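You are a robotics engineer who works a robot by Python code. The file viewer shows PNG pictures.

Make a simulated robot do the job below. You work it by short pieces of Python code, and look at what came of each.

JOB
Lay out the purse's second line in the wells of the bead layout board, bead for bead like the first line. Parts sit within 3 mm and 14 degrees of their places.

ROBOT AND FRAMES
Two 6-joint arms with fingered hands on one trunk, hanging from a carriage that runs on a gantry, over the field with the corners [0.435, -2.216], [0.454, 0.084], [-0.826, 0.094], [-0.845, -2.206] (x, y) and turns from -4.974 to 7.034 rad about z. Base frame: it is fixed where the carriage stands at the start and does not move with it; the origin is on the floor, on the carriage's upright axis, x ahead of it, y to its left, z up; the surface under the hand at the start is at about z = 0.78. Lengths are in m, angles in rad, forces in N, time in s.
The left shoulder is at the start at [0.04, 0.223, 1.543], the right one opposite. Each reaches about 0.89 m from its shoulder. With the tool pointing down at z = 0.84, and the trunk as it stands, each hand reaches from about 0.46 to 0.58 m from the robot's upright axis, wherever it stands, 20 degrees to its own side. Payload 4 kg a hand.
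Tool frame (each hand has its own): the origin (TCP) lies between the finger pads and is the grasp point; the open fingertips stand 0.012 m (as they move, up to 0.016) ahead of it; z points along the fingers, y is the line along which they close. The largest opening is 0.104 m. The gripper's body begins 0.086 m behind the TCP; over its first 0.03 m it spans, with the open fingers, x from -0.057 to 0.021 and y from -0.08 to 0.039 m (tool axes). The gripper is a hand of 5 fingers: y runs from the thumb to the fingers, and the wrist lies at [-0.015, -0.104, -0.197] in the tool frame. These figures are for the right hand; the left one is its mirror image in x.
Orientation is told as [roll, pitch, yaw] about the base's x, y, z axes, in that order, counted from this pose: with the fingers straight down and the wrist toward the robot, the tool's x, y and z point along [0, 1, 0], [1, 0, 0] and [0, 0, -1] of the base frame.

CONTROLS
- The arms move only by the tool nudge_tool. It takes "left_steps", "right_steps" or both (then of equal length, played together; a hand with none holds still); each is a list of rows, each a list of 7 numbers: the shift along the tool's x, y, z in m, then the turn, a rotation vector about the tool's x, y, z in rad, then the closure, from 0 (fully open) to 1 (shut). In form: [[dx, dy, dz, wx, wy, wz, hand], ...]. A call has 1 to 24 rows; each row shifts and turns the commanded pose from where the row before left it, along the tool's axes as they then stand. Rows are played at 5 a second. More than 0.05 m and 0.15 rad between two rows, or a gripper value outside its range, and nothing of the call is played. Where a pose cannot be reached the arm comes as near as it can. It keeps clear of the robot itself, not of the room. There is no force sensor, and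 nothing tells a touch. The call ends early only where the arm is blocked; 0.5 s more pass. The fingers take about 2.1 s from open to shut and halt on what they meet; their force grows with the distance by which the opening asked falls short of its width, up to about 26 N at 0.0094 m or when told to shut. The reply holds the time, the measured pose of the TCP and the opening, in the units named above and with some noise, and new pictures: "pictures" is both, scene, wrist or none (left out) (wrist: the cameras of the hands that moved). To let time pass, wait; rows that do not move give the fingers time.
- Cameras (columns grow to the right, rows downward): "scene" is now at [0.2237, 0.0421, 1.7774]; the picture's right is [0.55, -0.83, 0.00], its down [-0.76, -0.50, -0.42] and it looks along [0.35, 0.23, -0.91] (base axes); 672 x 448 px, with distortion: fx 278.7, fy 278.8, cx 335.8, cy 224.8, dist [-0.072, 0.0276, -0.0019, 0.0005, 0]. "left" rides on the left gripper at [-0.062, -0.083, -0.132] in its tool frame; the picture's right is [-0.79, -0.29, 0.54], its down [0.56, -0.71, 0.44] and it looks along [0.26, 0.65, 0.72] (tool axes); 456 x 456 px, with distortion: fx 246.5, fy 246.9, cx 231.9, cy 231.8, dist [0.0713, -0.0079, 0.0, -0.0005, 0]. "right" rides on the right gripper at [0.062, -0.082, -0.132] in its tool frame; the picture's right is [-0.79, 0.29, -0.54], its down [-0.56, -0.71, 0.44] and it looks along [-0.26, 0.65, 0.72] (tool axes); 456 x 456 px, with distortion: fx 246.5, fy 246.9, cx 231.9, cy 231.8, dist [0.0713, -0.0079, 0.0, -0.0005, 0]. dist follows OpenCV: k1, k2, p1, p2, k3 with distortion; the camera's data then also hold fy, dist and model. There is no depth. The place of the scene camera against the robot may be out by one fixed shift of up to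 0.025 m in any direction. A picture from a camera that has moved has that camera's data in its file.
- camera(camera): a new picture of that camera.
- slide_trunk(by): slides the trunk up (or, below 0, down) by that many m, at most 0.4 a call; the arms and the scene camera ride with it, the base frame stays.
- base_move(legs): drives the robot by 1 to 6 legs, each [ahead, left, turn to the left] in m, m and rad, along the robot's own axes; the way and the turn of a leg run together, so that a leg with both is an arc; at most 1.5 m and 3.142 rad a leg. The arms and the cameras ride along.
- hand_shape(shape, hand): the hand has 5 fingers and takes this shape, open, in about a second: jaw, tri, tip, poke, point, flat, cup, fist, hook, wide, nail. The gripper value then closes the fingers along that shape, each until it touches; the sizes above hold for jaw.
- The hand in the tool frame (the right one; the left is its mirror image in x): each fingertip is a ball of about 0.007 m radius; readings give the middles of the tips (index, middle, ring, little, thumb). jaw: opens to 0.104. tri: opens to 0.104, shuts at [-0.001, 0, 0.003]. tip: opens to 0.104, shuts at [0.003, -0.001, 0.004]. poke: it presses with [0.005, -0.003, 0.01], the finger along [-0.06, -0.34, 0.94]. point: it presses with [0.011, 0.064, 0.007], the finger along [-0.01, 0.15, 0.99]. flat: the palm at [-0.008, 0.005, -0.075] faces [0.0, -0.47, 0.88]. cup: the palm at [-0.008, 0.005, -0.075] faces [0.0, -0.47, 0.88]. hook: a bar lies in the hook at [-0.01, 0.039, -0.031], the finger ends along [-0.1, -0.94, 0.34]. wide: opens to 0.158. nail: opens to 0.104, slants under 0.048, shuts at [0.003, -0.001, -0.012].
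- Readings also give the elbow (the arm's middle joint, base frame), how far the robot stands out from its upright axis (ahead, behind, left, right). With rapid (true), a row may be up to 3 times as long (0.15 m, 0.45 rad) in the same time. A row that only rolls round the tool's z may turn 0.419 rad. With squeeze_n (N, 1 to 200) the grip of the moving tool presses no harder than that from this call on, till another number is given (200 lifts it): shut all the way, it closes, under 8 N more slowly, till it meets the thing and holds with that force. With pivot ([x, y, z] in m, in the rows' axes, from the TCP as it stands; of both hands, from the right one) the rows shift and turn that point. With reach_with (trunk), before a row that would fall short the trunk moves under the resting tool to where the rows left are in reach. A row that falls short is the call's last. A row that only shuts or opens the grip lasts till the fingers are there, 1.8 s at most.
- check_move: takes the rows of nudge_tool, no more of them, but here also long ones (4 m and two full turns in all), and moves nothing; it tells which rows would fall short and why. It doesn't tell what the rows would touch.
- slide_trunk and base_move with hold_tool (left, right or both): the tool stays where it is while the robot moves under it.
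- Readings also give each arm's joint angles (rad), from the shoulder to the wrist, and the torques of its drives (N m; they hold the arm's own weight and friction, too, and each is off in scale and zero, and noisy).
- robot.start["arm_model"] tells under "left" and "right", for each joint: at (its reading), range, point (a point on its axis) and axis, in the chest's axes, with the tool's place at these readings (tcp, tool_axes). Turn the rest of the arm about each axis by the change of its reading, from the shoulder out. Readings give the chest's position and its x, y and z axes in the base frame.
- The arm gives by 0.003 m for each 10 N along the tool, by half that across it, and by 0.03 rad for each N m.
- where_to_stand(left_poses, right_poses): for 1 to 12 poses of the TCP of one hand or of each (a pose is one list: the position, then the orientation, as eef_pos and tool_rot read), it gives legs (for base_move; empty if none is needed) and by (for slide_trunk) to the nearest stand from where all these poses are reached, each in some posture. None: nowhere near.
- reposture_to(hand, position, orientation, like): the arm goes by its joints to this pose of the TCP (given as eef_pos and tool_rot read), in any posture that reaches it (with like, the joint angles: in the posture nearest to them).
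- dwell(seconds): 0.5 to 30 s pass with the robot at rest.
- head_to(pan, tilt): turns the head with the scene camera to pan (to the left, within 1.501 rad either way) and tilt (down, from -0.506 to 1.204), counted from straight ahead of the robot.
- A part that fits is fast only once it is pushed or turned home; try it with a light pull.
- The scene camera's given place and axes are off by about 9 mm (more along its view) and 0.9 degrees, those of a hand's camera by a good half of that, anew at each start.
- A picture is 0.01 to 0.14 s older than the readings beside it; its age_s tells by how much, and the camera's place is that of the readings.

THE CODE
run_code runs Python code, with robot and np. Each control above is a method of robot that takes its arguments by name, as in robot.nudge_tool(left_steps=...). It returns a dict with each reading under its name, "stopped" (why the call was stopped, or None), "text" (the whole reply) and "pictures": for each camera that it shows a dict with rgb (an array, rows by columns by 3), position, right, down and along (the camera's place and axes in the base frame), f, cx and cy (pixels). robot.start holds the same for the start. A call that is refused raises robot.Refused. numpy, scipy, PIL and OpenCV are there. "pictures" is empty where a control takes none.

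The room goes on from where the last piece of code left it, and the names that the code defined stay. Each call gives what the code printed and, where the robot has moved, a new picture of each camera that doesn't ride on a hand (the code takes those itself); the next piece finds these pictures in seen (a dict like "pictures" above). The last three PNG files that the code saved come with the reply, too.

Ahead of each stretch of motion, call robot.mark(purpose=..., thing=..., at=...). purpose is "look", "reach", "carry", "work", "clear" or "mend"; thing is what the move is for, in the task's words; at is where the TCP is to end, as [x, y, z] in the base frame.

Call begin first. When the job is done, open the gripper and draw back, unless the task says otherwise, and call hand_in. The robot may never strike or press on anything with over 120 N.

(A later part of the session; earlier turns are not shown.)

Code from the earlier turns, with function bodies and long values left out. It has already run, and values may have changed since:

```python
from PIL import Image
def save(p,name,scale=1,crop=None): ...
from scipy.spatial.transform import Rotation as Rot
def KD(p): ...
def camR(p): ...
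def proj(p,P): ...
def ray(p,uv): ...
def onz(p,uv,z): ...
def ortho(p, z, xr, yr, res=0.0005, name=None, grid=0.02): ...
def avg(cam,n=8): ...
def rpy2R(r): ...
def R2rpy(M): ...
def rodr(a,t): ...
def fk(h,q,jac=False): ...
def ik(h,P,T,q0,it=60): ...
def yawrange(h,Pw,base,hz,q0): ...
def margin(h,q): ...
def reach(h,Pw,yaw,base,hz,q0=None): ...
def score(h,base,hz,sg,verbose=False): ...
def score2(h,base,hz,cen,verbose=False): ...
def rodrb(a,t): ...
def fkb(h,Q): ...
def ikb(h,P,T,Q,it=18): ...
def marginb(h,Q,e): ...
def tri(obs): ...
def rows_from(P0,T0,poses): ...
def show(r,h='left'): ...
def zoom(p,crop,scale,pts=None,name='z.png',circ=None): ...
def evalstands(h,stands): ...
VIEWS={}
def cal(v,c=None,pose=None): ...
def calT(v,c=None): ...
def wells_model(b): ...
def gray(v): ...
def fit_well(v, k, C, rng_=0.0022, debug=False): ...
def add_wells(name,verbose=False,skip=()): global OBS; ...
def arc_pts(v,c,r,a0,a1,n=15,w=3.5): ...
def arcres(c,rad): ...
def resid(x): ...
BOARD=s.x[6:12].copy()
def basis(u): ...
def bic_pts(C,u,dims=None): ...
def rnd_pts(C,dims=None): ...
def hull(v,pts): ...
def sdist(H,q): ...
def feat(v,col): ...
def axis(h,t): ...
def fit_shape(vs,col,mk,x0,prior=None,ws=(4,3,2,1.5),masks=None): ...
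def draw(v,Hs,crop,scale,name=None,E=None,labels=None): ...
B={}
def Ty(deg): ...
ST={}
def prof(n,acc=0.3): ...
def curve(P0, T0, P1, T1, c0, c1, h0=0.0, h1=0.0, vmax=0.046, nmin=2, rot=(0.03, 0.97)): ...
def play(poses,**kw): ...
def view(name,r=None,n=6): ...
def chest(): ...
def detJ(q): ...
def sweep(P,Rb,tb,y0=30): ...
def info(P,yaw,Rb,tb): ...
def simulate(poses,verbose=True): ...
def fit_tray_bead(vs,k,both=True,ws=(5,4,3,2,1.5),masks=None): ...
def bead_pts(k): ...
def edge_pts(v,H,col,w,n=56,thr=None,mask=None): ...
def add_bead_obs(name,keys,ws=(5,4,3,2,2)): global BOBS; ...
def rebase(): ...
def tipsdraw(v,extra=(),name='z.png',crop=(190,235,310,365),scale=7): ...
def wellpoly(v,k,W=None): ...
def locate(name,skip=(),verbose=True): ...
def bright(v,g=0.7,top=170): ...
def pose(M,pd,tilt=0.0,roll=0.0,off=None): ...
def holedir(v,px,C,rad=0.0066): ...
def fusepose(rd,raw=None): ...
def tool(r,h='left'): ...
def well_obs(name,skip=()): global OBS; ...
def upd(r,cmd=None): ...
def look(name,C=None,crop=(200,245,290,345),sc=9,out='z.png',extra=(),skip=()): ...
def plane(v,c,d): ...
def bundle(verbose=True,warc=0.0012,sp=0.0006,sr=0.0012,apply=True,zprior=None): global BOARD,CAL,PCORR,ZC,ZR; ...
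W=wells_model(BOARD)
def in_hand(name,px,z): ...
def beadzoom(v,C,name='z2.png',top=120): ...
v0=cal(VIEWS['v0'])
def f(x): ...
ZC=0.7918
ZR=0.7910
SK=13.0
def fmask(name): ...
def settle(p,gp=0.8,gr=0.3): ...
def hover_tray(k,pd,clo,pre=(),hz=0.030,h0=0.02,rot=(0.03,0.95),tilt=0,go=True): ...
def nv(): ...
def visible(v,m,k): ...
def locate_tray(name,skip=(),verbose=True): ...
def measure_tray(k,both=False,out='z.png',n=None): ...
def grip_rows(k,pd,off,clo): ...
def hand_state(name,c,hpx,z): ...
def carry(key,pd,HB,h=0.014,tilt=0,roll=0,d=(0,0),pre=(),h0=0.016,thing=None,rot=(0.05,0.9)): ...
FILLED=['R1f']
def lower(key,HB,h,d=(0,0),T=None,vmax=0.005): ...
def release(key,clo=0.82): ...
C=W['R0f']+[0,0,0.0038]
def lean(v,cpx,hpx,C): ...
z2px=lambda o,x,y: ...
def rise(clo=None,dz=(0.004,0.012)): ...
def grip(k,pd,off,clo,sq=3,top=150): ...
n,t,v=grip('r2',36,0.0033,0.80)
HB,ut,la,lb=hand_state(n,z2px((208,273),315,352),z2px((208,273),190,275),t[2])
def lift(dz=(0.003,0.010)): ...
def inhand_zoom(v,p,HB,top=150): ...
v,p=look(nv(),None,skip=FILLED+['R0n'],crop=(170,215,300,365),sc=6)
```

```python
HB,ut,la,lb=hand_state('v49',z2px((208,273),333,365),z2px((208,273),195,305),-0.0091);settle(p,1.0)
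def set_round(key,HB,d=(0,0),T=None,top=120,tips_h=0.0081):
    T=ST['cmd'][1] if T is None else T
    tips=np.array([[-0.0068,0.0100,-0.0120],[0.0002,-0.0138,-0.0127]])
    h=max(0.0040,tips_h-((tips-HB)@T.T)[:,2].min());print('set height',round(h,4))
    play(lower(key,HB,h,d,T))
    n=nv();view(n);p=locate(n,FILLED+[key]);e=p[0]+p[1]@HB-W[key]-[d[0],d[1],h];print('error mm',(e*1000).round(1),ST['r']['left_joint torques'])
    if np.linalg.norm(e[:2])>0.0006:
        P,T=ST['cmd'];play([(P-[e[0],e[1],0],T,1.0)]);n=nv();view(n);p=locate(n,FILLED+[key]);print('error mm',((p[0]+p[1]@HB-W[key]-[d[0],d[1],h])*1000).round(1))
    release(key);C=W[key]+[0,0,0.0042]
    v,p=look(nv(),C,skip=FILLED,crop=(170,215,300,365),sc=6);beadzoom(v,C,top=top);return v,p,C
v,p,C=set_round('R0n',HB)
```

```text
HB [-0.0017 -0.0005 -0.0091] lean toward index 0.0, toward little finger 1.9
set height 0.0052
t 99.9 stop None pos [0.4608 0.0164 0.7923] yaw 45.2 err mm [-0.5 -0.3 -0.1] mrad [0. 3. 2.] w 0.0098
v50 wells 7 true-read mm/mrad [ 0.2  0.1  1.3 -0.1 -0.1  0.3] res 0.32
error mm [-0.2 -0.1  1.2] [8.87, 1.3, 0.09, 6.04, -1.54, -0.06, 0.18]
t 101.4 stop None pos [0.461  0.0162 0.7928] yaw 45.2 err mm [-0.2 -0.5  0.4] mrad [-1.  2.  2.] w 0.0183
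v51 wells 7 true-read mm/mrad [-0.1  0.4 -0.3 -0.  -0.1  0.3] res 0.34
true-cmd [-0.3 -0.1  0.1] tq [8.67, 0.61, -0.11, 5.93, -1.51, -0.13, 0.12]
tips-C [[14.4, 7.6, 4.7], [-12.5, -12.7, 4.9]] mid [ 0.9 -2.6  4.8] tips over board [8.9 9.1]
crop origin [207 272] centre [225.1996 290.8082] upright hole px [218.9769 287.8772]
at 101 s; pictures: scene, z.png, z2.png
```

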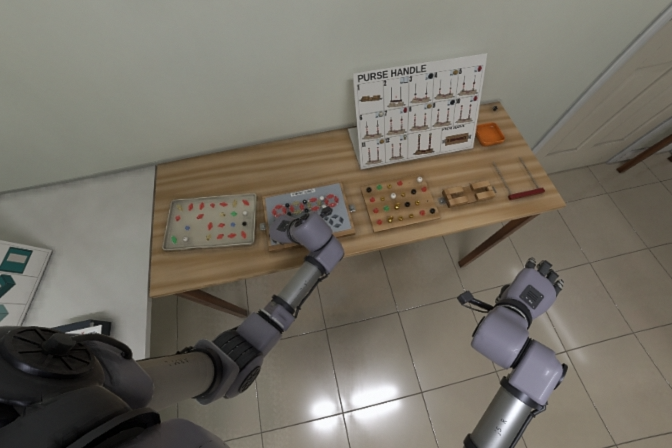

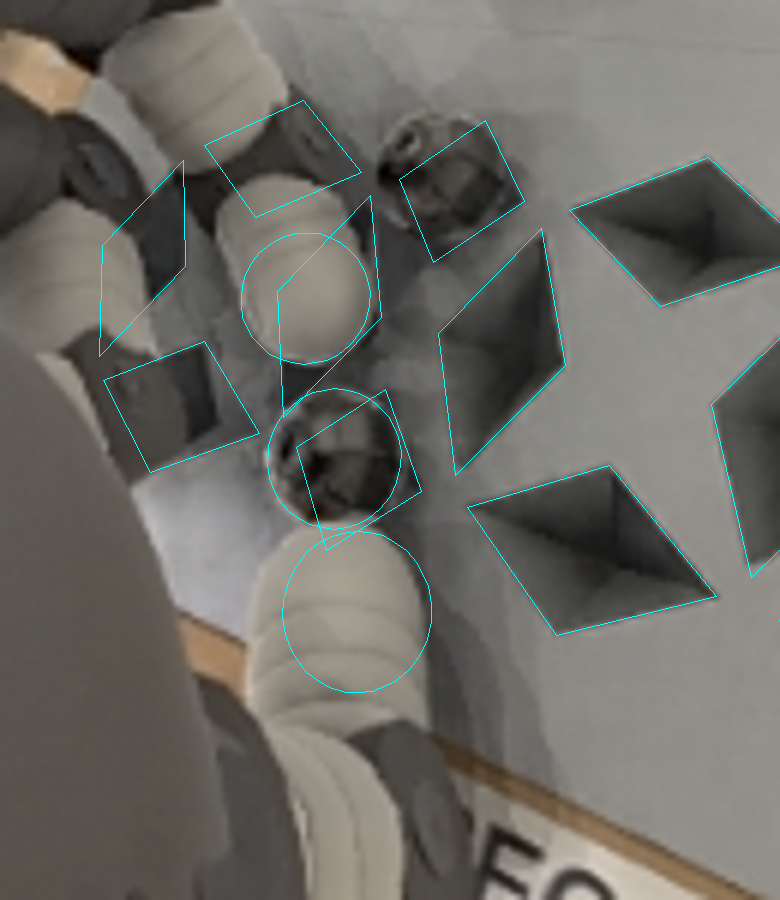

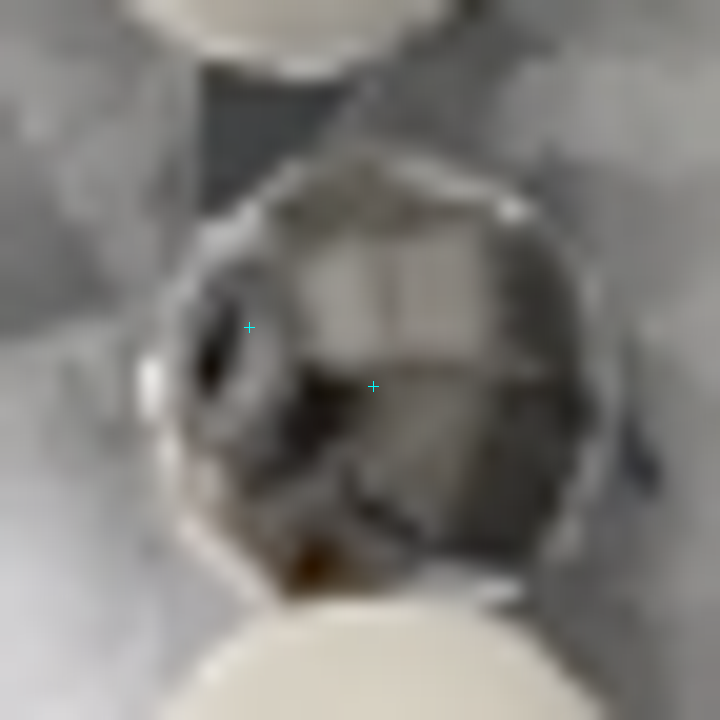

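```python
lean(v,z2px((207,272),378,385),z2px((207,272),217,345),C)
ZR=0.7916;B['r4']['xy']=np.array([0.5355,0.1565]);B['b15']['xy']=np.array([0.5035,0.2]);B['b16']['xy']=np.array([0.4975,0.163])
r=hover_tray('r4',36,0.80,pre=rise(),h0=0.012);v=measure_tray('r4');save(v,'l.png',2)
```

```text
hole leans 10.7 toward 133 centre off mm [ 0.1 -0.1 -0.1]
sim n 7 err 0.0000 maxdq 0.11 lim/det [ 0.34 35.54] True
t 103.3 stop None pos [0.5339 0.1604 0.8099] yaw 48.8 err mm [-0.   1.2  0.6] mrad [ 4.  1. -3.] w 0.0198
v52 landmarks ['b4', 'b5'] true-read [ 1.6 -0.9 -0.1 -0.1 -0.  -0.9] res 0.31
v52 r4 shift mm [3.5 2. ] xy [0.539  0.1585] [('', 0.67, 56)] map h 0 true-cmd [1.6 0.3 0.4]
at 103 s; pictures: scene, z.png, l.png
```

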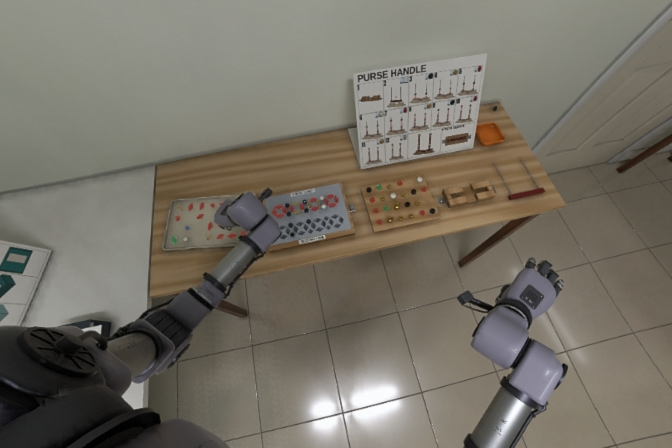

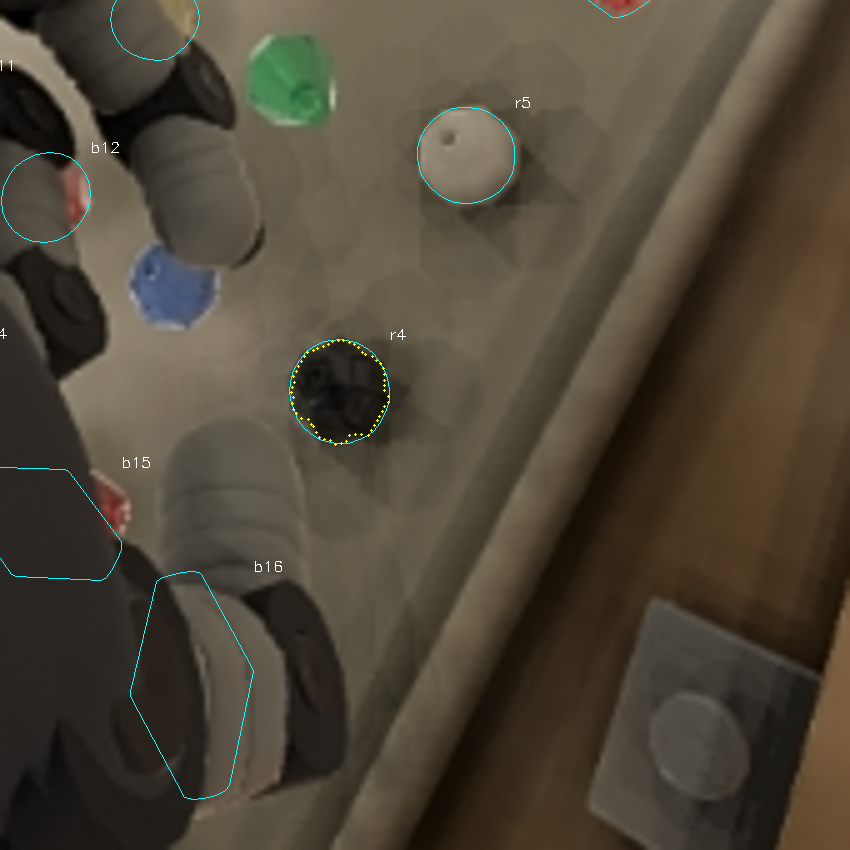

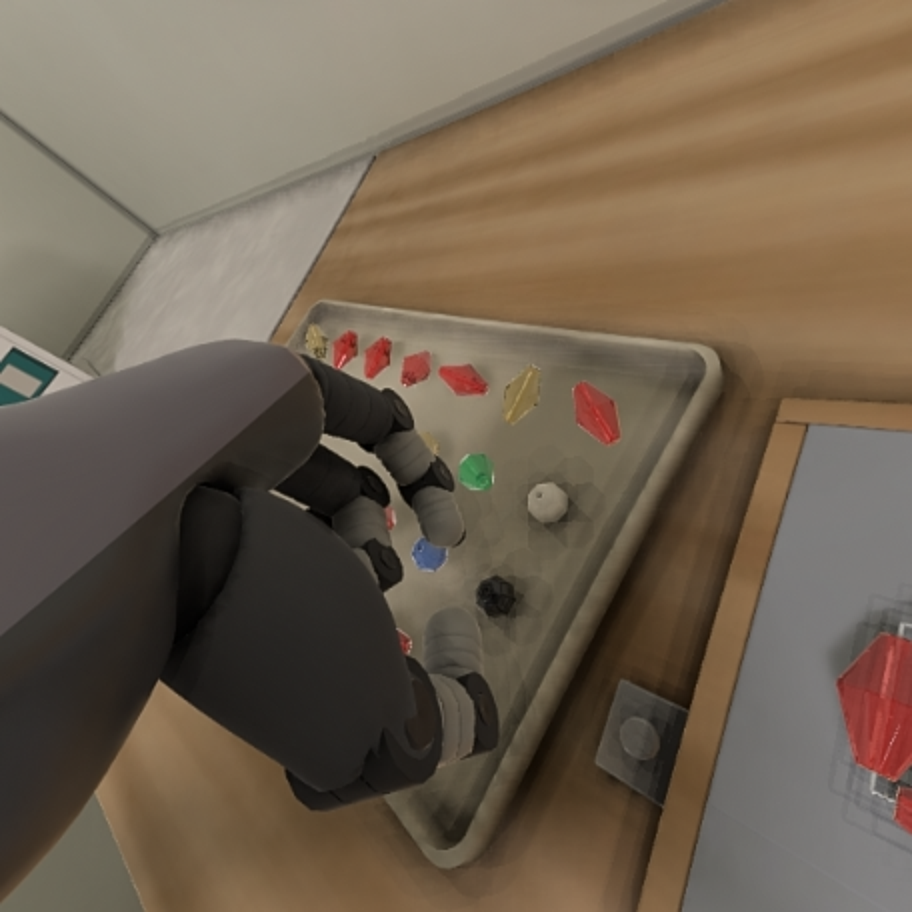

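```python
v52=v
for k in('b6','b7','r5'):
    fs=fit_tray_bead([v0,v52],k,ws=(3,2,2));print(k,[(round(np.degrees(f[0][-1])%360),round(f[1],2),f[2]) for f in fs],((fs[0][0][:2]-B[k]['xy'])*1000).round(1));B[k]['xy']=fs[0][0][:2];B[k]['good']=True
    if k[0]=='b': B[k]['h']=fs[0][0][2]
n,t,v=grip('r4',36,0.0033,0.80)
```

```text
b6 [(335, 0.5, 110), (186, 0.78, 72), (137, 0.76, 61)] [-0.5 -0.1]
b7 [(44, 0.26, 112), (208, 0.84, 93), (238, 0.84, 73)] [ 0.2 -0.2]
r5 [(9, 0.32, 112)] [-0.1 -0.3]
t 105.8 stop None pos [0.537  0.1609 0.7839] yaw 48.8 err mm [-0.4 -0.4  1.5] mrad [ 3. -1. -4.] w 0.0078
[-0.0074, 0.0089, -0.0105] [-0.0003, -0.0137, -0.0139] [6.51, 6.77, 0.1, 5.02, -1.4, -0.12, 0.14]
v53 landmarks ['b4', 'b5', 'b6', 'b7', 'r5'] true-read [ 0.5  0.2 -0.5 -0.5  0.4 -1.2] res 0.47
bead in tool if unmoved [-0.0028 -0.0009 -0.0083]
px if unmoved [226.4565 290.8592]
at 106 s; pictures: scene, z2.png
```

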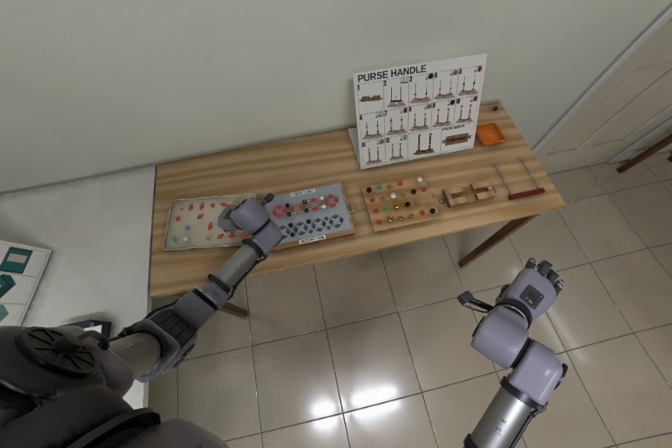

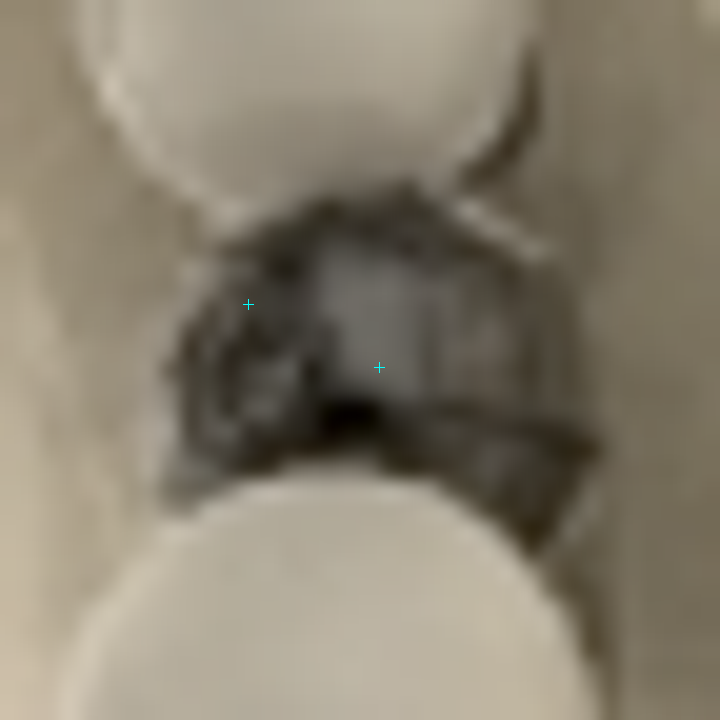

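```python
HB,ut,la,lb=hand_state(n,z2px((208,273),380,410),z2px((208,273),245,380),t[2])
r=carry('R1n',36,HB,roll=5,pre=lift(),h0=0.014,thing='black bead')
v,p=look(nv(),None,skip=FILLED+['R1n'],crop=(170,215,300,365),sc=6);print('bead-well',((p[0]+p[1]@HB-W['R1n'])*1000).round(1));inhand_zoom(v,p,HB)
```

```text
HB [-0.0024 -0.0022 -0.0083] lean toward index -7.2, toward little finger 2.3
sim n 9 err 0.0000 maxdq 0.09 lim/det [ 0.3  37.11] True
bead heights [-3, 4, 12, 19, 24, 26, 27, 22, 14]
t 108.1 stop None pos [ 0.4611 -0.0391  0.8028] yaw 48.8 err mm [ 0.  -0.9  0.9] mrad [-5.  0. -4.] w 0.0075
v54 wells 9 true-read mm/mrad [-0.1  0.1 -0.8 -0.  -0.1  0.2] res 0.31
true-cmd [-0.1 -0.9  0.1] tq [11.15, -0.74, 0.09, 6.14, -1.42, -0.1, 0.14]
bead-well [-0.1 -0.8 14.1]
at 108 s; pictures: scene, z.png, z2.png
```

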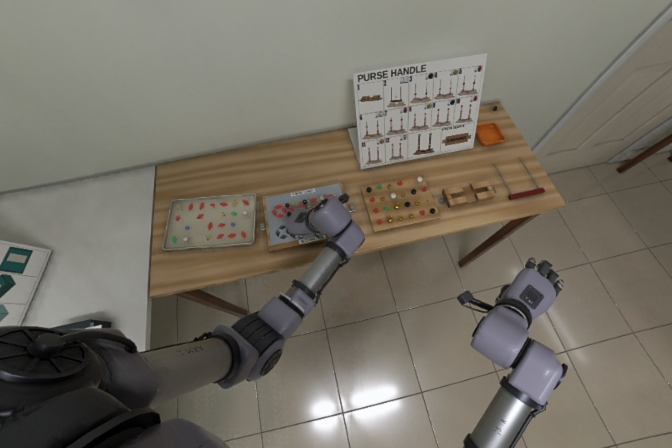

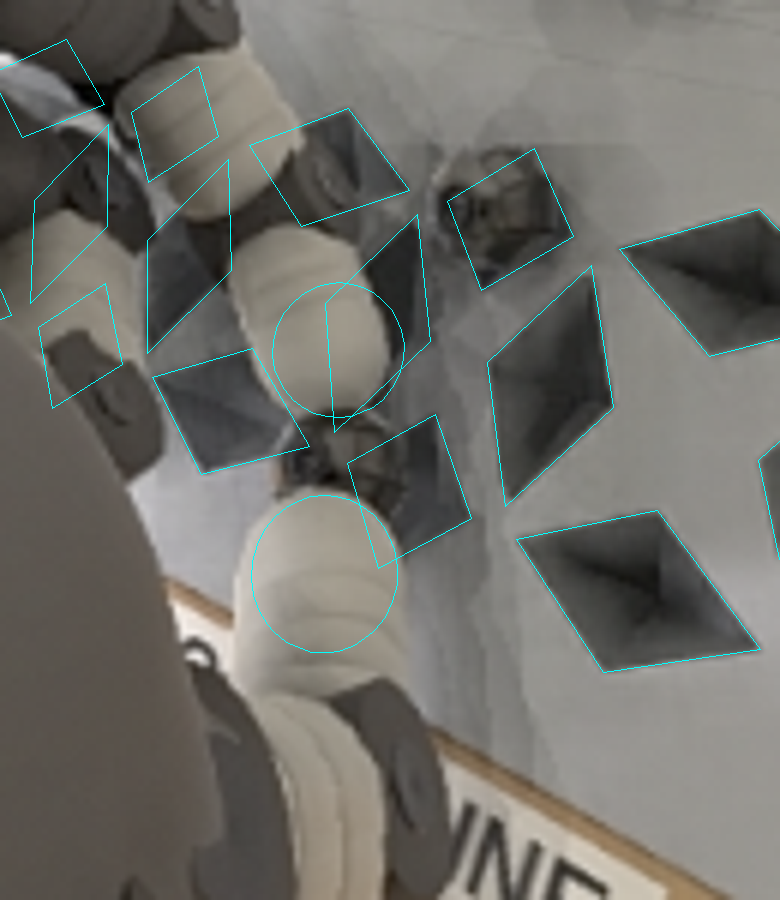

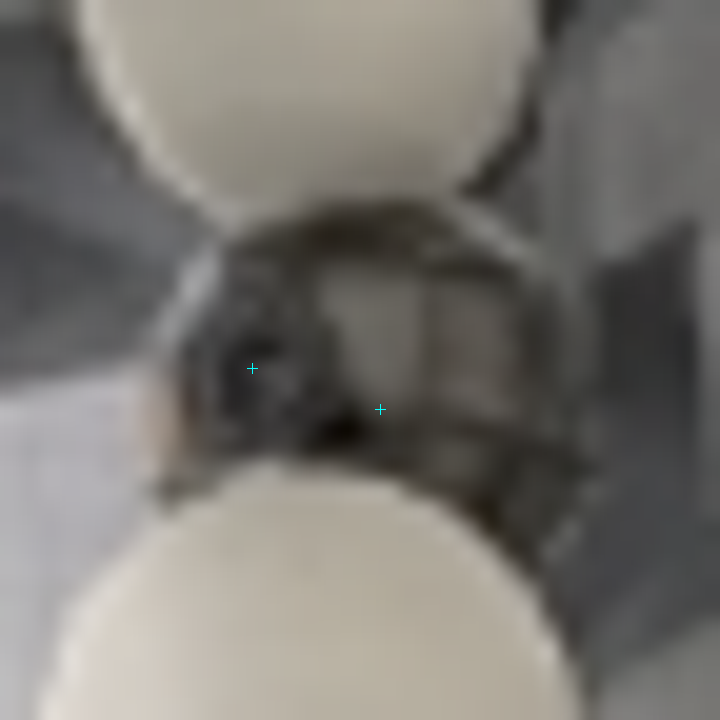

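```python
HB,ut,la,lb=hand_state('v54',z2px((208,273),375,422),z2px((208,273),243,385),-0.0083);settle(p,1.0)
v,p,C=set_round('R1n',HB)
C2=W['R1f']+[0,0,0.0042];beadzoom(v,C2,name='z3.png')
```

```text
HB [-0.0021 -0.0025 -0.0083] lean toward index -5.7, toward little finger 1.0
set height 0.0056
t 109.0 stop None pos [ 0.461  -0.0385  0.794 ] yaw 48.8 err mm [-0.5 -0.3  0.6] mrad [-3.  0. -3.] w 0.0073
v55 wells 8 true-read mm/mrad [ 0.2  0.2 -0.4 -0.1 -0.1  0.6] res 0.44
error mm [-0.3 -0.1  0.2] [11.27, -0.68, 0.13, 5.79, -1.46, -0.15, 0.1]
t 110.5 stop None pos [ 0.461  -0.0385  0.794 ] yaw 48.8 err mm [-0.5 -0.3  0.6] mrad [-3.  0. -3.] w 0.0194
v56 wells 9 true-read mm/mrad [ 0.1  0.2 -0.5 -0.1 -0.1  0.7] res 0.41
true-cmd [-0.3 -0.1  0.1] tq [10.94, -0.84, 0.0, 5.83, -1.49, -0.16, 0.14]
tips-C [[15.1, 10.4, 3.0], [-11.2, -10.6, 7.7]] mid [ 2.  -0.1  5.3] tips over board [ 7.2 11.9]
crop origin [209 275] centre [227.6904 293.475 ] upright hole px [221.6653 291.5359]
crop origin [228 227] centre [246.0533 245.3884] upright hole px [240.8786 241.9651]
at 110 s; pictures: scene, z.png, z2.png, z3.png
```

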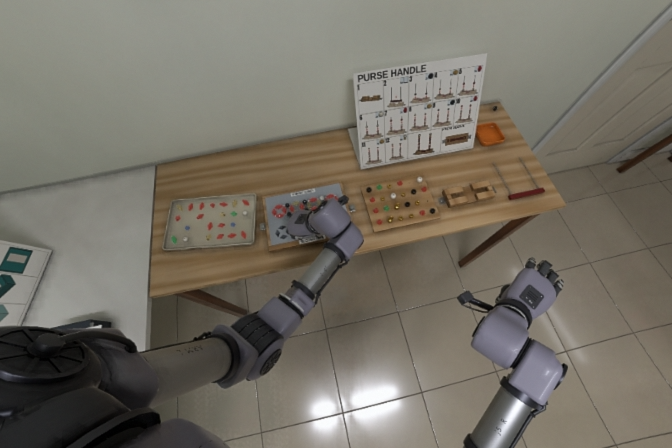

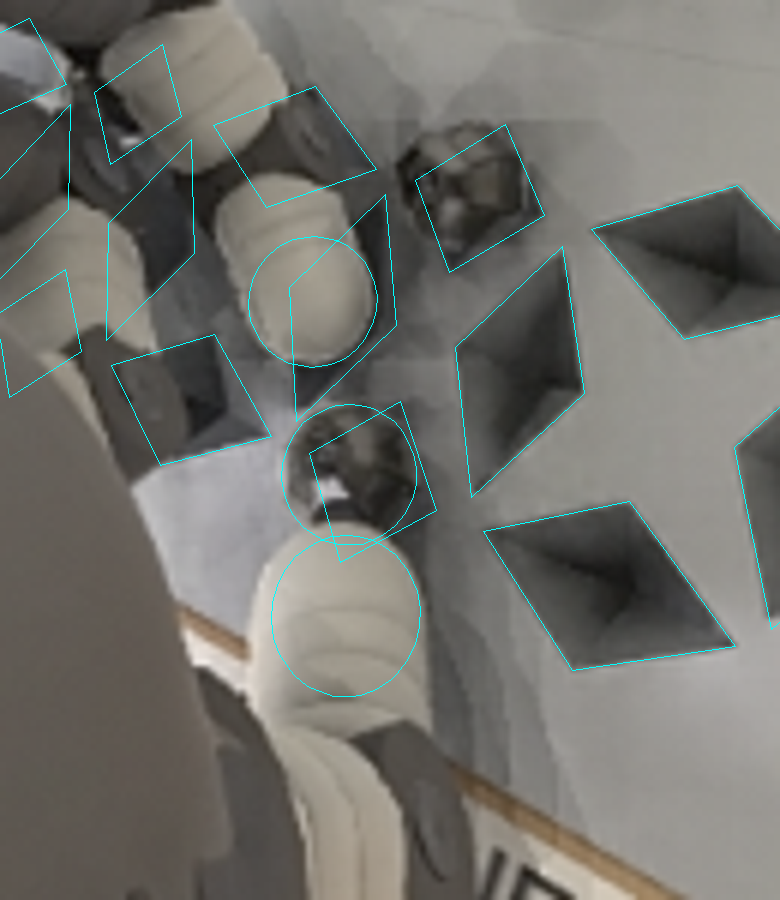

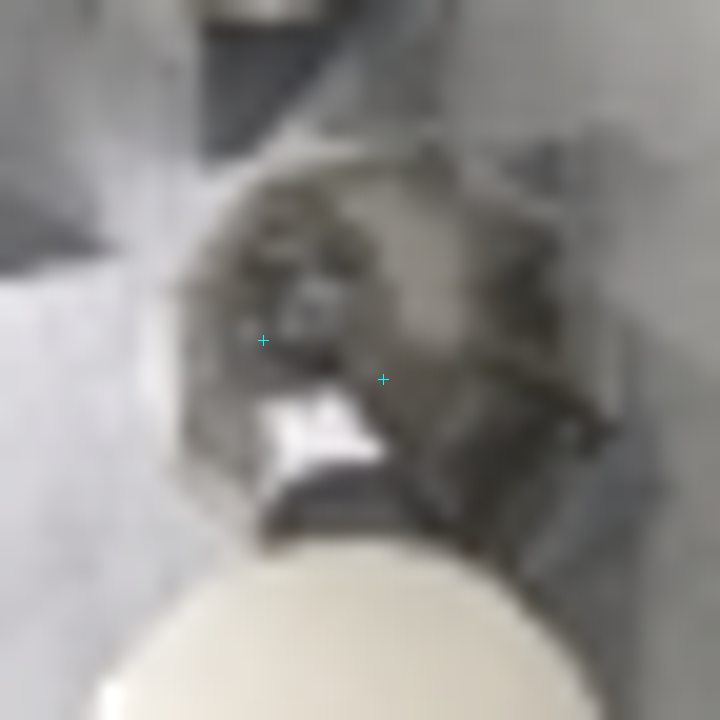

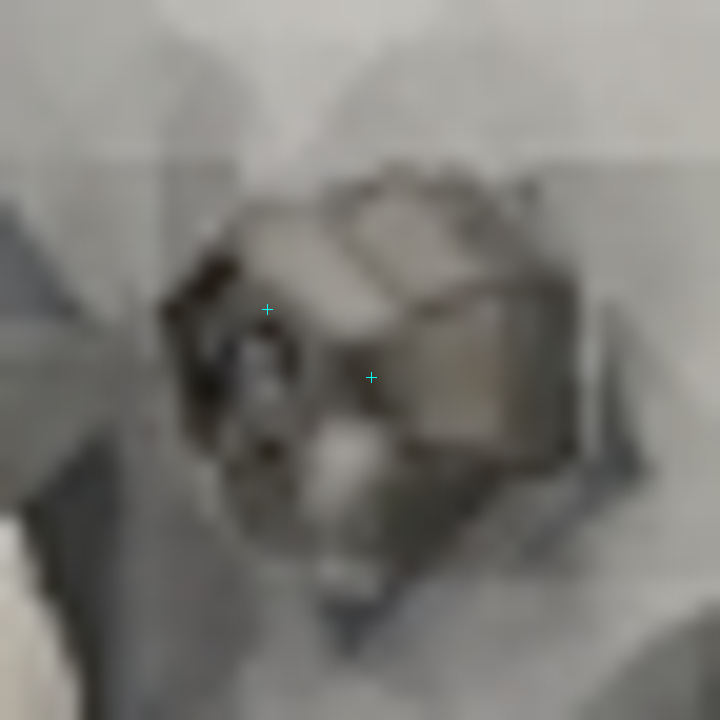

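```python
uA=lean(v,z2px((209,275),383,377),z2px((209,275),303,302),C)
uB=lean(v,z2px((228,227),372,375),z2px((228,227),250,378),C2)
v34=cal(VIEWS['v34'],None,locate('v34',('R1f',),False));uB2=lean(v34,z2px((225,280),378,380),z2px((225,280),335,385),C2)
# upright references: white tray bead and black tray beads
ims=[]
for nme,k in[('v41','r1'),('v47','r2'),('v52','r4'),('v52','r5')]:
    vv=cal(VIEWS[nme],None,VIEWS[nme]['pose']);Cc=np.r_[B[k]['xy'],ZR];c=proj(vv,Cc)[0].astype(int)
    ims.append(zoom(bright(vv,0.6,120 if k!='r5' else 200),(c[0]-14,c[1]-14,c[0]+14,c[1]+14),16,proj(vv,[Cc,Cc+[0,0,0.0069]]),name=None))
Image.fromarray(np.vstack([np.hstack(ims[:2]),np.hstack(ims[2:])])).save('z.png')
```

```text
hole leans 14.5 toward -34 centre off mm [0.1 0.  0. ]
hole leans 19.7 toward -174 centre off mm [ 0.1 -0.   0. ]
hole leans 25.1 toward -174 centre off mm [ 0.1 -0.   0. ]
at 110 s; pictures: z.png
```

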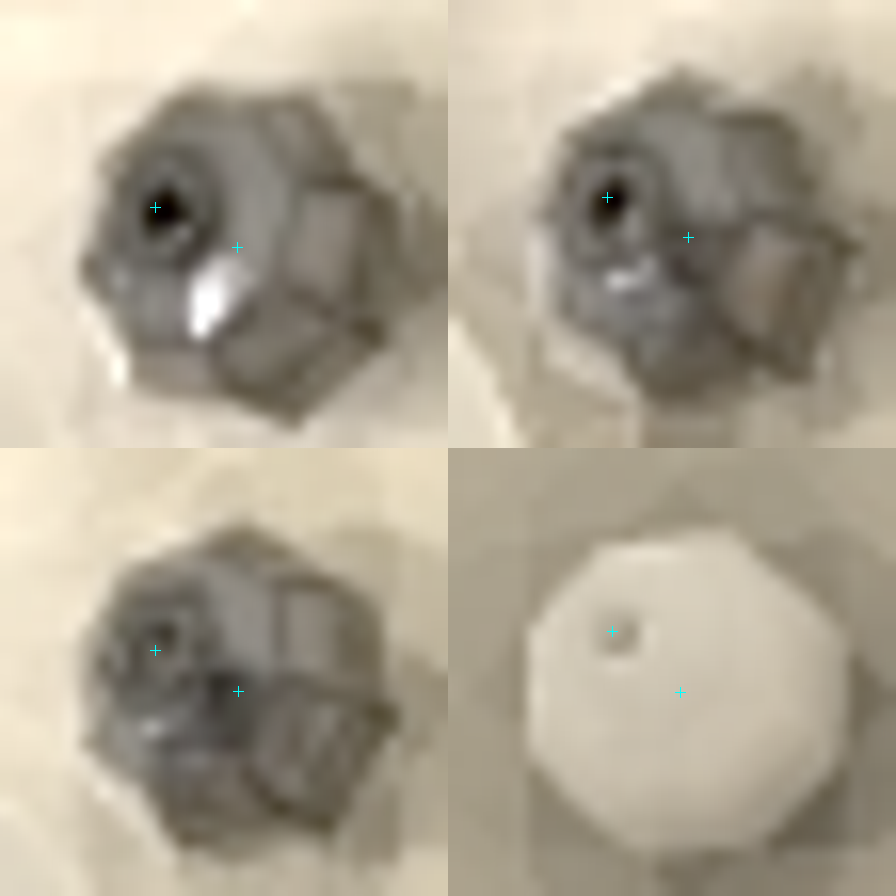

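```python
SEAT=0.0042
def lean(v,cpx,hpx,C):
    d=ray(v,cpx)[0];Cc=v['position']+d*((C-v['position'])@d);u,a,az=holedir(v,hpx,Cc,0.0066);print('hole leans',a,'toward',az,'centre off mm',((Cc-C)*1000).round(1));return u
uA=lean(v,z2px((209,275),383,377),z2px((209,275),303,302),C)
settle(p,1.0);GN=np.array([-0.0031,-0.0008,-0.0125])
def trim_approach(key,pd,pre=(),h0=0.003,h=0.0086):
    Pg,Tg=pose(W[key]+[0,0,h],pd,0,0,GN);P,T=(pre[-1][0],pre[-1][1]) if len(pre) else ST['cmd']
    robot.mark(purpose='mend',thing='round bead, to stand its hole upright in its well',at=[float(t) for t in Pg])
    po=list(pre)+curve(P,T,Pg,Tg,0.82,0.82,h0=h0,h1=max(h0,0.003),rot=(0,0.9),nmin=3,vmax=0.02);assert simulate(po)
    print([int(round(((a+b@GN)[2]-BOARD[2])*1000)) for a,b,c in po])
    play(po);C=W[key]+[0,0,SEAT]
    v,p=look(nv(),C,skip=FILLED,crop=(170,215,300,365),sc=6);print('GN-well',((p[0]+p[1]@GN-W[key])*1000).round(1));beadzoom(v,C);settle(p,1.0);return v,p,C
v,p,C=trim_approach('R1n',56)
```

```text
hole leans 14.1 toward -29 centre off mm [0.1 0.  0. ]
sim n 4 err 0.0000 maxdq 0.14 lim/det [ 0.28 46.94] True
[11, 12, 10, 9]
t 111.8 stop None pos [ 0.4595 -0.0392  0.7925] yaw 69.0 err mm [ 0.  -0.1  0.1] mrad [-1. -1.  0.] w 0.0194
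v57 wells 8 true-read mm/mrad [ 1.  -1.   0.3 -0.1 -0.   0.4] res 0.41
true-cmd [ 1.  -1.1  0.3] tq [12.41, -1.55, 0.15, 5.82, -1.53, -0.41, 0.11]
tips-C [[10.2, 12.6, 3.7], [-7.3, -16.3, 5.4]] mid [ 1.5 -1.8  4.6] tips over board [7.9 9.6]
GN-well [ 1.  -1.1  8.9]
crop origin [207 272] centre [225.2906 290.8472] upright hole px [219.0982 287.8986]
at 112 s; pictures: scene, z.png, z2.png
```

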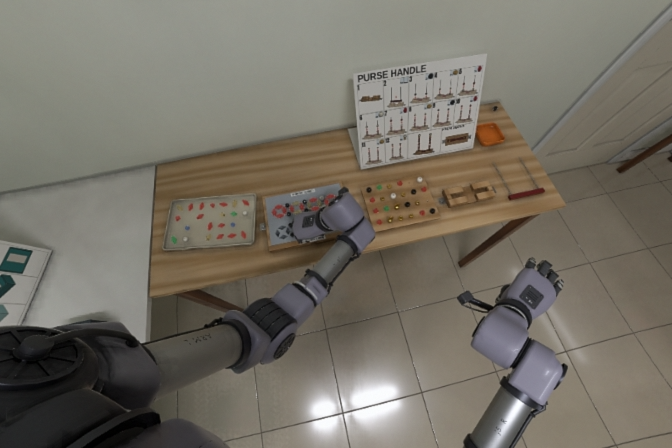

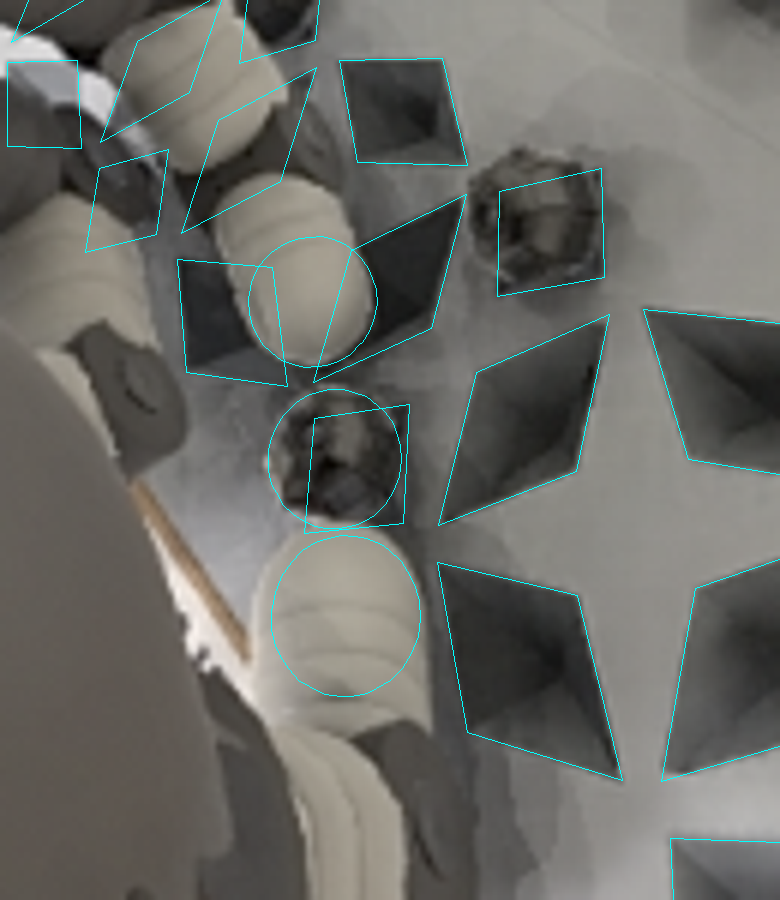

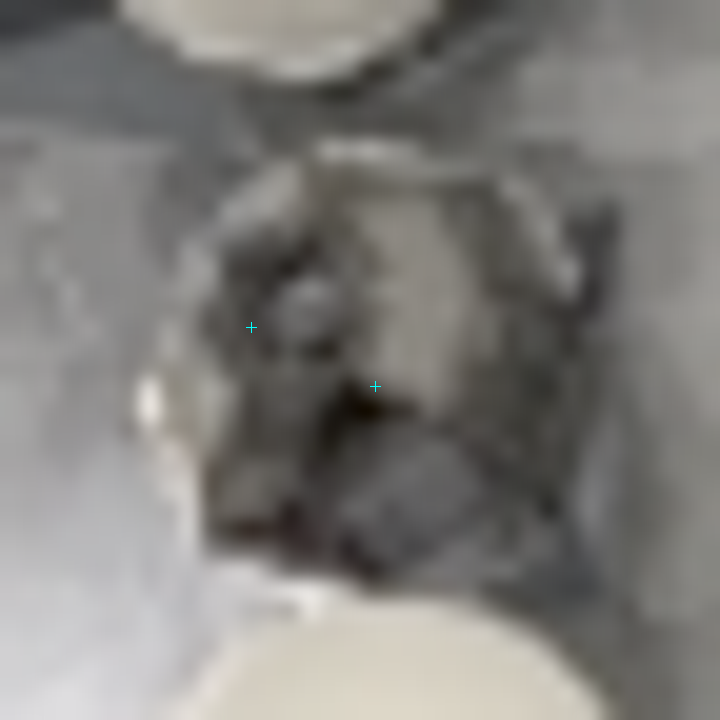

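```python
u=lean(v,z2px((207,272),376,385),z2px((207,272),303,313),C)
def trim_close(key,h=0.0086,sq=2):
    P,T=ST['cmd'];Pg=W[key]+[0,0,h]-T@GN;C=W[key]+[0,0,SEAT]
    play([(Pg,T,0.82),(Pg,T,1.0),(Pg,T,1.0)],squeeze_n=sq)
    v,p=look(nv(),C,skip=FILLED,crop=(170,215,300,365),sc=6);print('seat in tool',p[1].T@(C-p[0]));beadzoom(v,C);return v,p,C
v,p,C=trim_close('R1n')
```

```text
hole leans 15.0 toward -36 centre off mm [0. 0. 0.]
t 113.1 stop None pos [ 0.4587 -0.0378  0.7927] yaw 68.9 err mm [-0.7  1.3  0.3] mrad [-2.  0. -2.] w 0.0109
v58 wells 6 true-read mm/mrad [-0.  -0.3 -0.4 -0.  -0.   0.4] res 0.4
true-cmd [-0.8  1.  -0.1] tq [12.74, -1.63, -0.03, 5.57, -1.37, -0.31, 0.09]
tips-C [[7.3, 10.5, 3.6], [-8.6, -9.8, 4.6]] mid [-0.6  0.3  4.1] tips over board [7.8 8.8]
seat in tool [-0.0042 -0.0015 -0.0082]
crop origin [210 272] centre [228.5694 290.5503] upright hole px [222.4059 287.5651]
at 113 s; pictures: scene, z.png, z2.png
```

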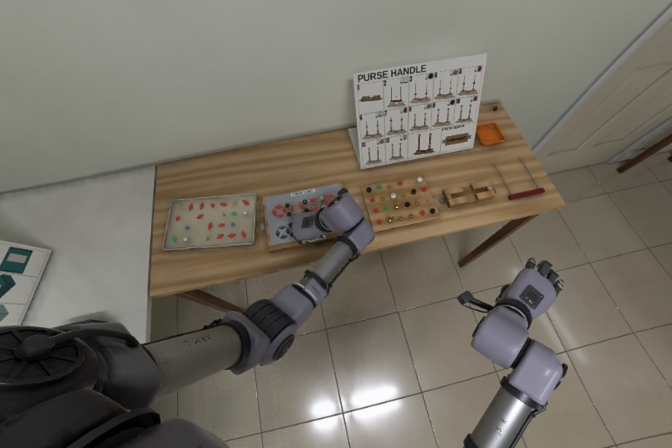

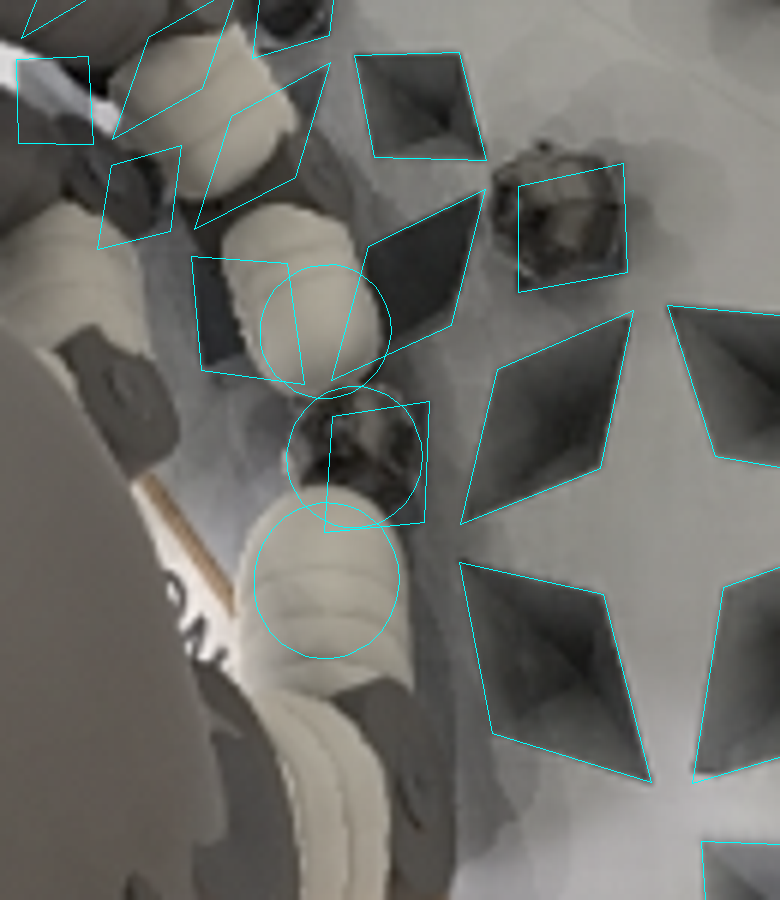

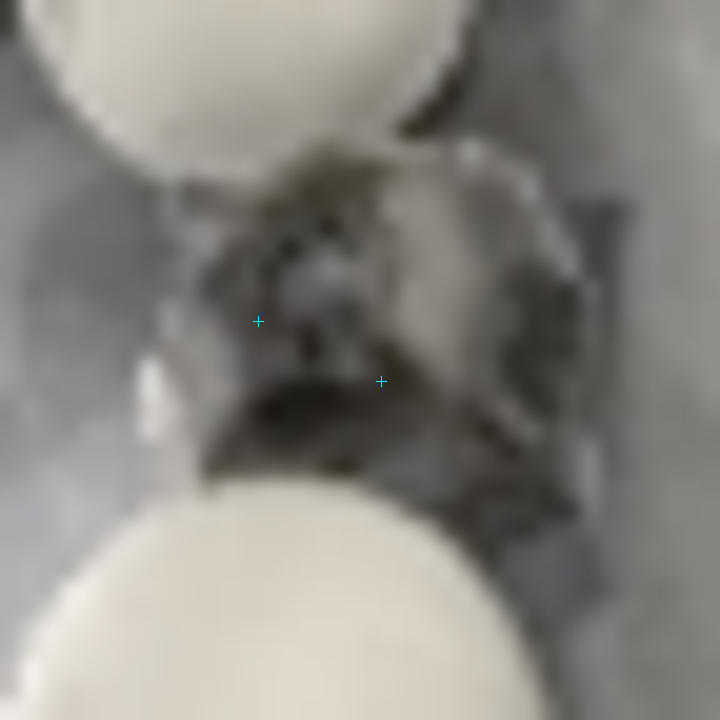

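```python
u=lean(v,z2px((210,272),378,374),z2px((210,272),314,287),C)
def trim_turn(key,u,p,roll_gain=0.5,up=0.0004):
    C=W[key]+[0,0,SEAT];P,T=ST['cmd'];a=T@np.array([-np.sin(np.radians(SK)),np.cos(np.radians(SK)),0]);a[2]=0;a/=np.linalg.norm(a)
    w=np.cross(u,[0,0,1.]);w=w/np.linalg.norm(w)*np.arccos(u[2]);w=a*(w@a)+roll_gain*(w-a*(w@a));print('turn deg',np.degrees(w@a).round(1),np.degrees(np.linalg.norm(w-a*(w@a))).round(1))
    piv=C+(P-p[0]);n=int(np.ceil(np.linalg.norm(w)/0.09))+1;po=[]
    for s_ in prof(n):
        Rr=Rot.from_rotvec(w*s_).as_matrix();po.append((piv+Rr@(P-piv)+[0,0,up*min(1,3*s_)+0.0007*np.sin(np.pi*s_)],Rr@T,1.0))
    assert simulate(po);hb=p[1].T@(C-p[0]);play(po)
    v,p=look(nv(),C,skip=FILLED,crop=(170,215,300,365),sc=6);print('held point - seat',((p[0]+p[1]@hb-C)*1000).round(1));beadzoom(v,C);return v,p,C
v,p,C=trim_turn('R1n',u,p)
```

```text
hole leans 17.6 toward -25 centre off mm [0.1 0.2 0.1]
turn deg -17.4 1.3
sim n 5 err 0.0000 maxdq 0.06 lim/det [ 0.24 46.69] True
t 114.3 stop None pos [ 0.4605 -0.0398  0.7927] yaw 68.5 err mm [-1.3  0.6  0.8] mrad [-2.  1. -1.] w 0.0104
v59 wells 9 true-read mm/mrad [ 0.1  0.5 -0.3  0.5 -0.   0.1] res 0.59
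true-cmd [-1.2  1.2  0.5] tq [9.86, -2.32, -0.07, 5.5, -1.33, -0.07, 0.15]
tips-C [[5.1, 10.6, 5.3], [-10.1, -9.1, 4.6]] mid [-2.5  0.7  4.9] tips over board [9.5 8.8]
held point - seat [-0.4  0.1  1. ]
crop origin [211 272] centre [229.6577 290.8421] upright hole px [226.5309 286.7836]
at 114 s; pictures: scene, z.png, z2.png
```

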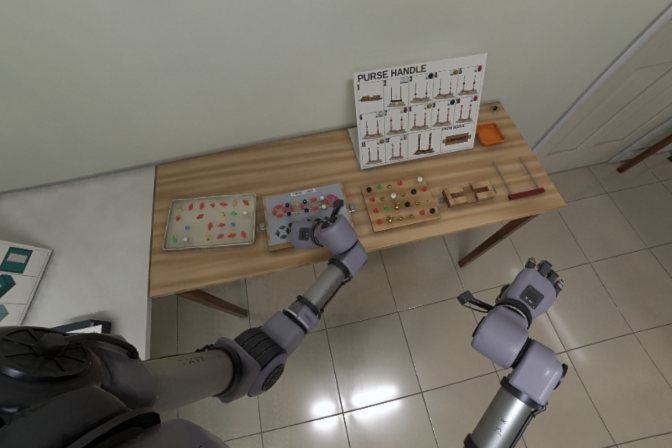

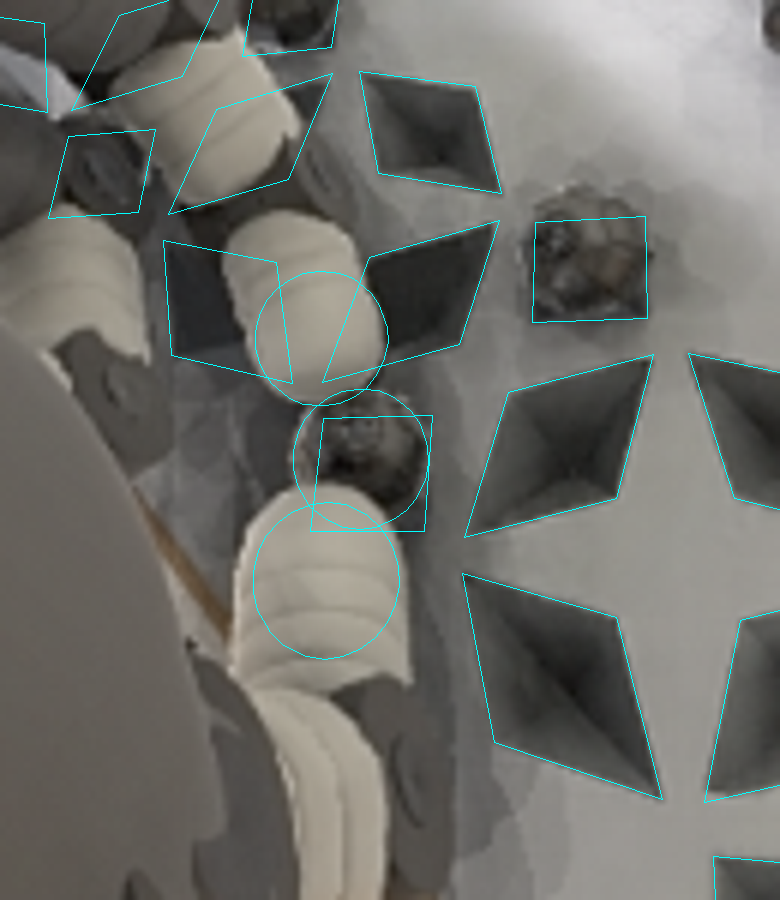

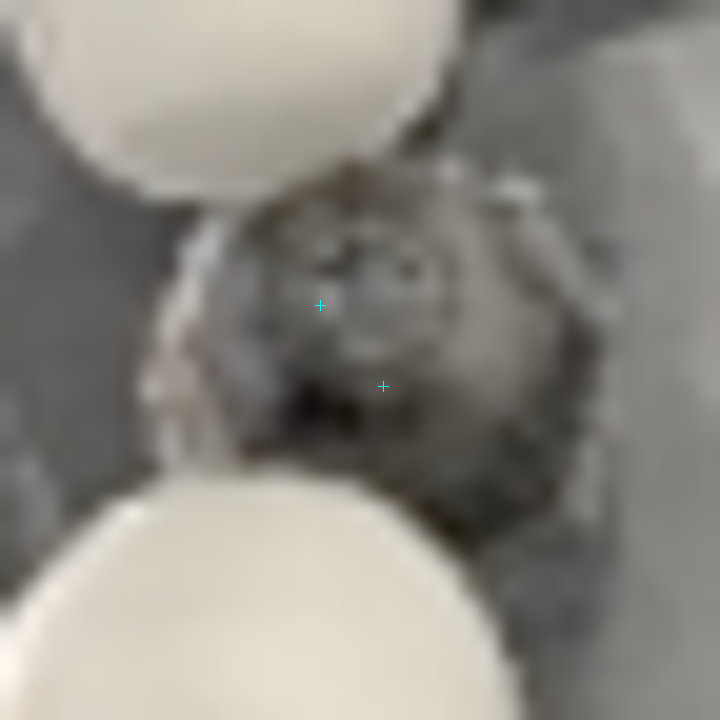

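```python
u=lean(v,z2px((211,272),380,385),z2px((211,272),373,297),C)
settle(p,1.0);P,T=ST['cmd']
Pg,Tg=pose(W['R1n']+[0,0,0.0086],56,3,0,GN)
po=[(P,T,0.84)]+curve(P,T,Pg,Tg,0.84,0.84,h0=0.002,h1=0.002,nmin=3,rot=(0,1));assert simulate(po);play(po)
v,p=look(nv(),C,skip=FILLED,crop=(170,215,300,365),sc=6);e=p[0]+p[1]@GN-W['R1n']-[0,0,0.0086];print('GN error',(e*1000).round(1));beadzoom(v,C,name='z3.png')
P,T=ST['cmd'];P1=P-e*0.7
play([(P1,T,0.84),(P1,T,1.0),(P1,T,1.0)],squeeze_n=4)
n=nv();view(n);p=locate(n,FILLED);hb=p[1].T@(C-p[0]);print('seat in tool',hb,'true-cmd',(p[0]-P1)*1000);gripP=(p,P1.copy(),T.copy())
play([(P1+[0,0,0.002],T,1.0),(P1+[0,0,0.0035],T,1.0)])
v,p=look(nv(),None,skip=FILLED,crop=(170,215,300,365),sc=6);Ch=p[0]+p[1]@hb;print('held - seat',(Ch-C)*1000);beadzoom(v,Ch)
```

```text
hole leans 14.6 toward -36 centre off mm [-0.   0.1  0. ]
sim n 5 err 0.0000 maxdq 0.09 lim/det [ 0.24 46.61] True
t 116.3 stop None pos [ 0.4596 -0.0385  0.7921] yaw 69.0 err mm [ 0.6  0.3 -0.4] mrad [ 1. -1. -1.] w 0.0165
v60 wells 6 true-read mm/mrad [-0.2  0.1 -0.2 -0.1 -0.1  0.2] res 0.54
true-cmd [ 0.4  0.4 -0.6] tq [13.34, -0.36, 0.0, 5.15, -1.39, -0.48, 0.13]
tips-C [[9.5, 13.0, 3.1], [-8.0, -13.3, 4.9]] mid [ 0.7 -0.1  4. ] tips over board [7.3 9.1]
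GN error [ 0.4  0.4 -0.6]
crop origin [208 272] centre [226.5552 290.98  ] upright hole px [219.8545 288.1516]
t 117.7 stop None pos [ 0.4584 -0.0386  0.7928] yaw 69.0 err mm [-0.3  0.4 -0.2] mrad [ 1.  0. -1.] w 0.0096
v61 wells 8 true-read mm/mrad [ 1.  -0.2  0.1 -0.2  0.   0.1] res 0.36
seat in tool [-0.0029 -0.0009 -0.0078] true-cmd [ 0.704   0.1703 -0.1245]
t 118.4 stop None pos [ 0.4584 -0.0402  0.796 ] yaw 69.0 err mm [-0.3 -1.3 -0.6] mrad [ 1.  0. -1.] w 0.0091
v62 wells 8 true-read mm/mrad [ 1.1  1.1 -0.6 -0.1 -0.   0.1] res 0.37
true-cmd [ 0.8 -0.1 -1.2] tq [13.63, -1.16, -0.11, 5.16, -1.48, -0.48, 0.18]
held - seat [ 0.0828 -0.3032  2.4055]
crop origin [209 273] centre [227.0369 291.0367] upright hole px [220.3887 288.2478]
at 118 s; pictures: scene, z3.png, z.png, z2.png
```

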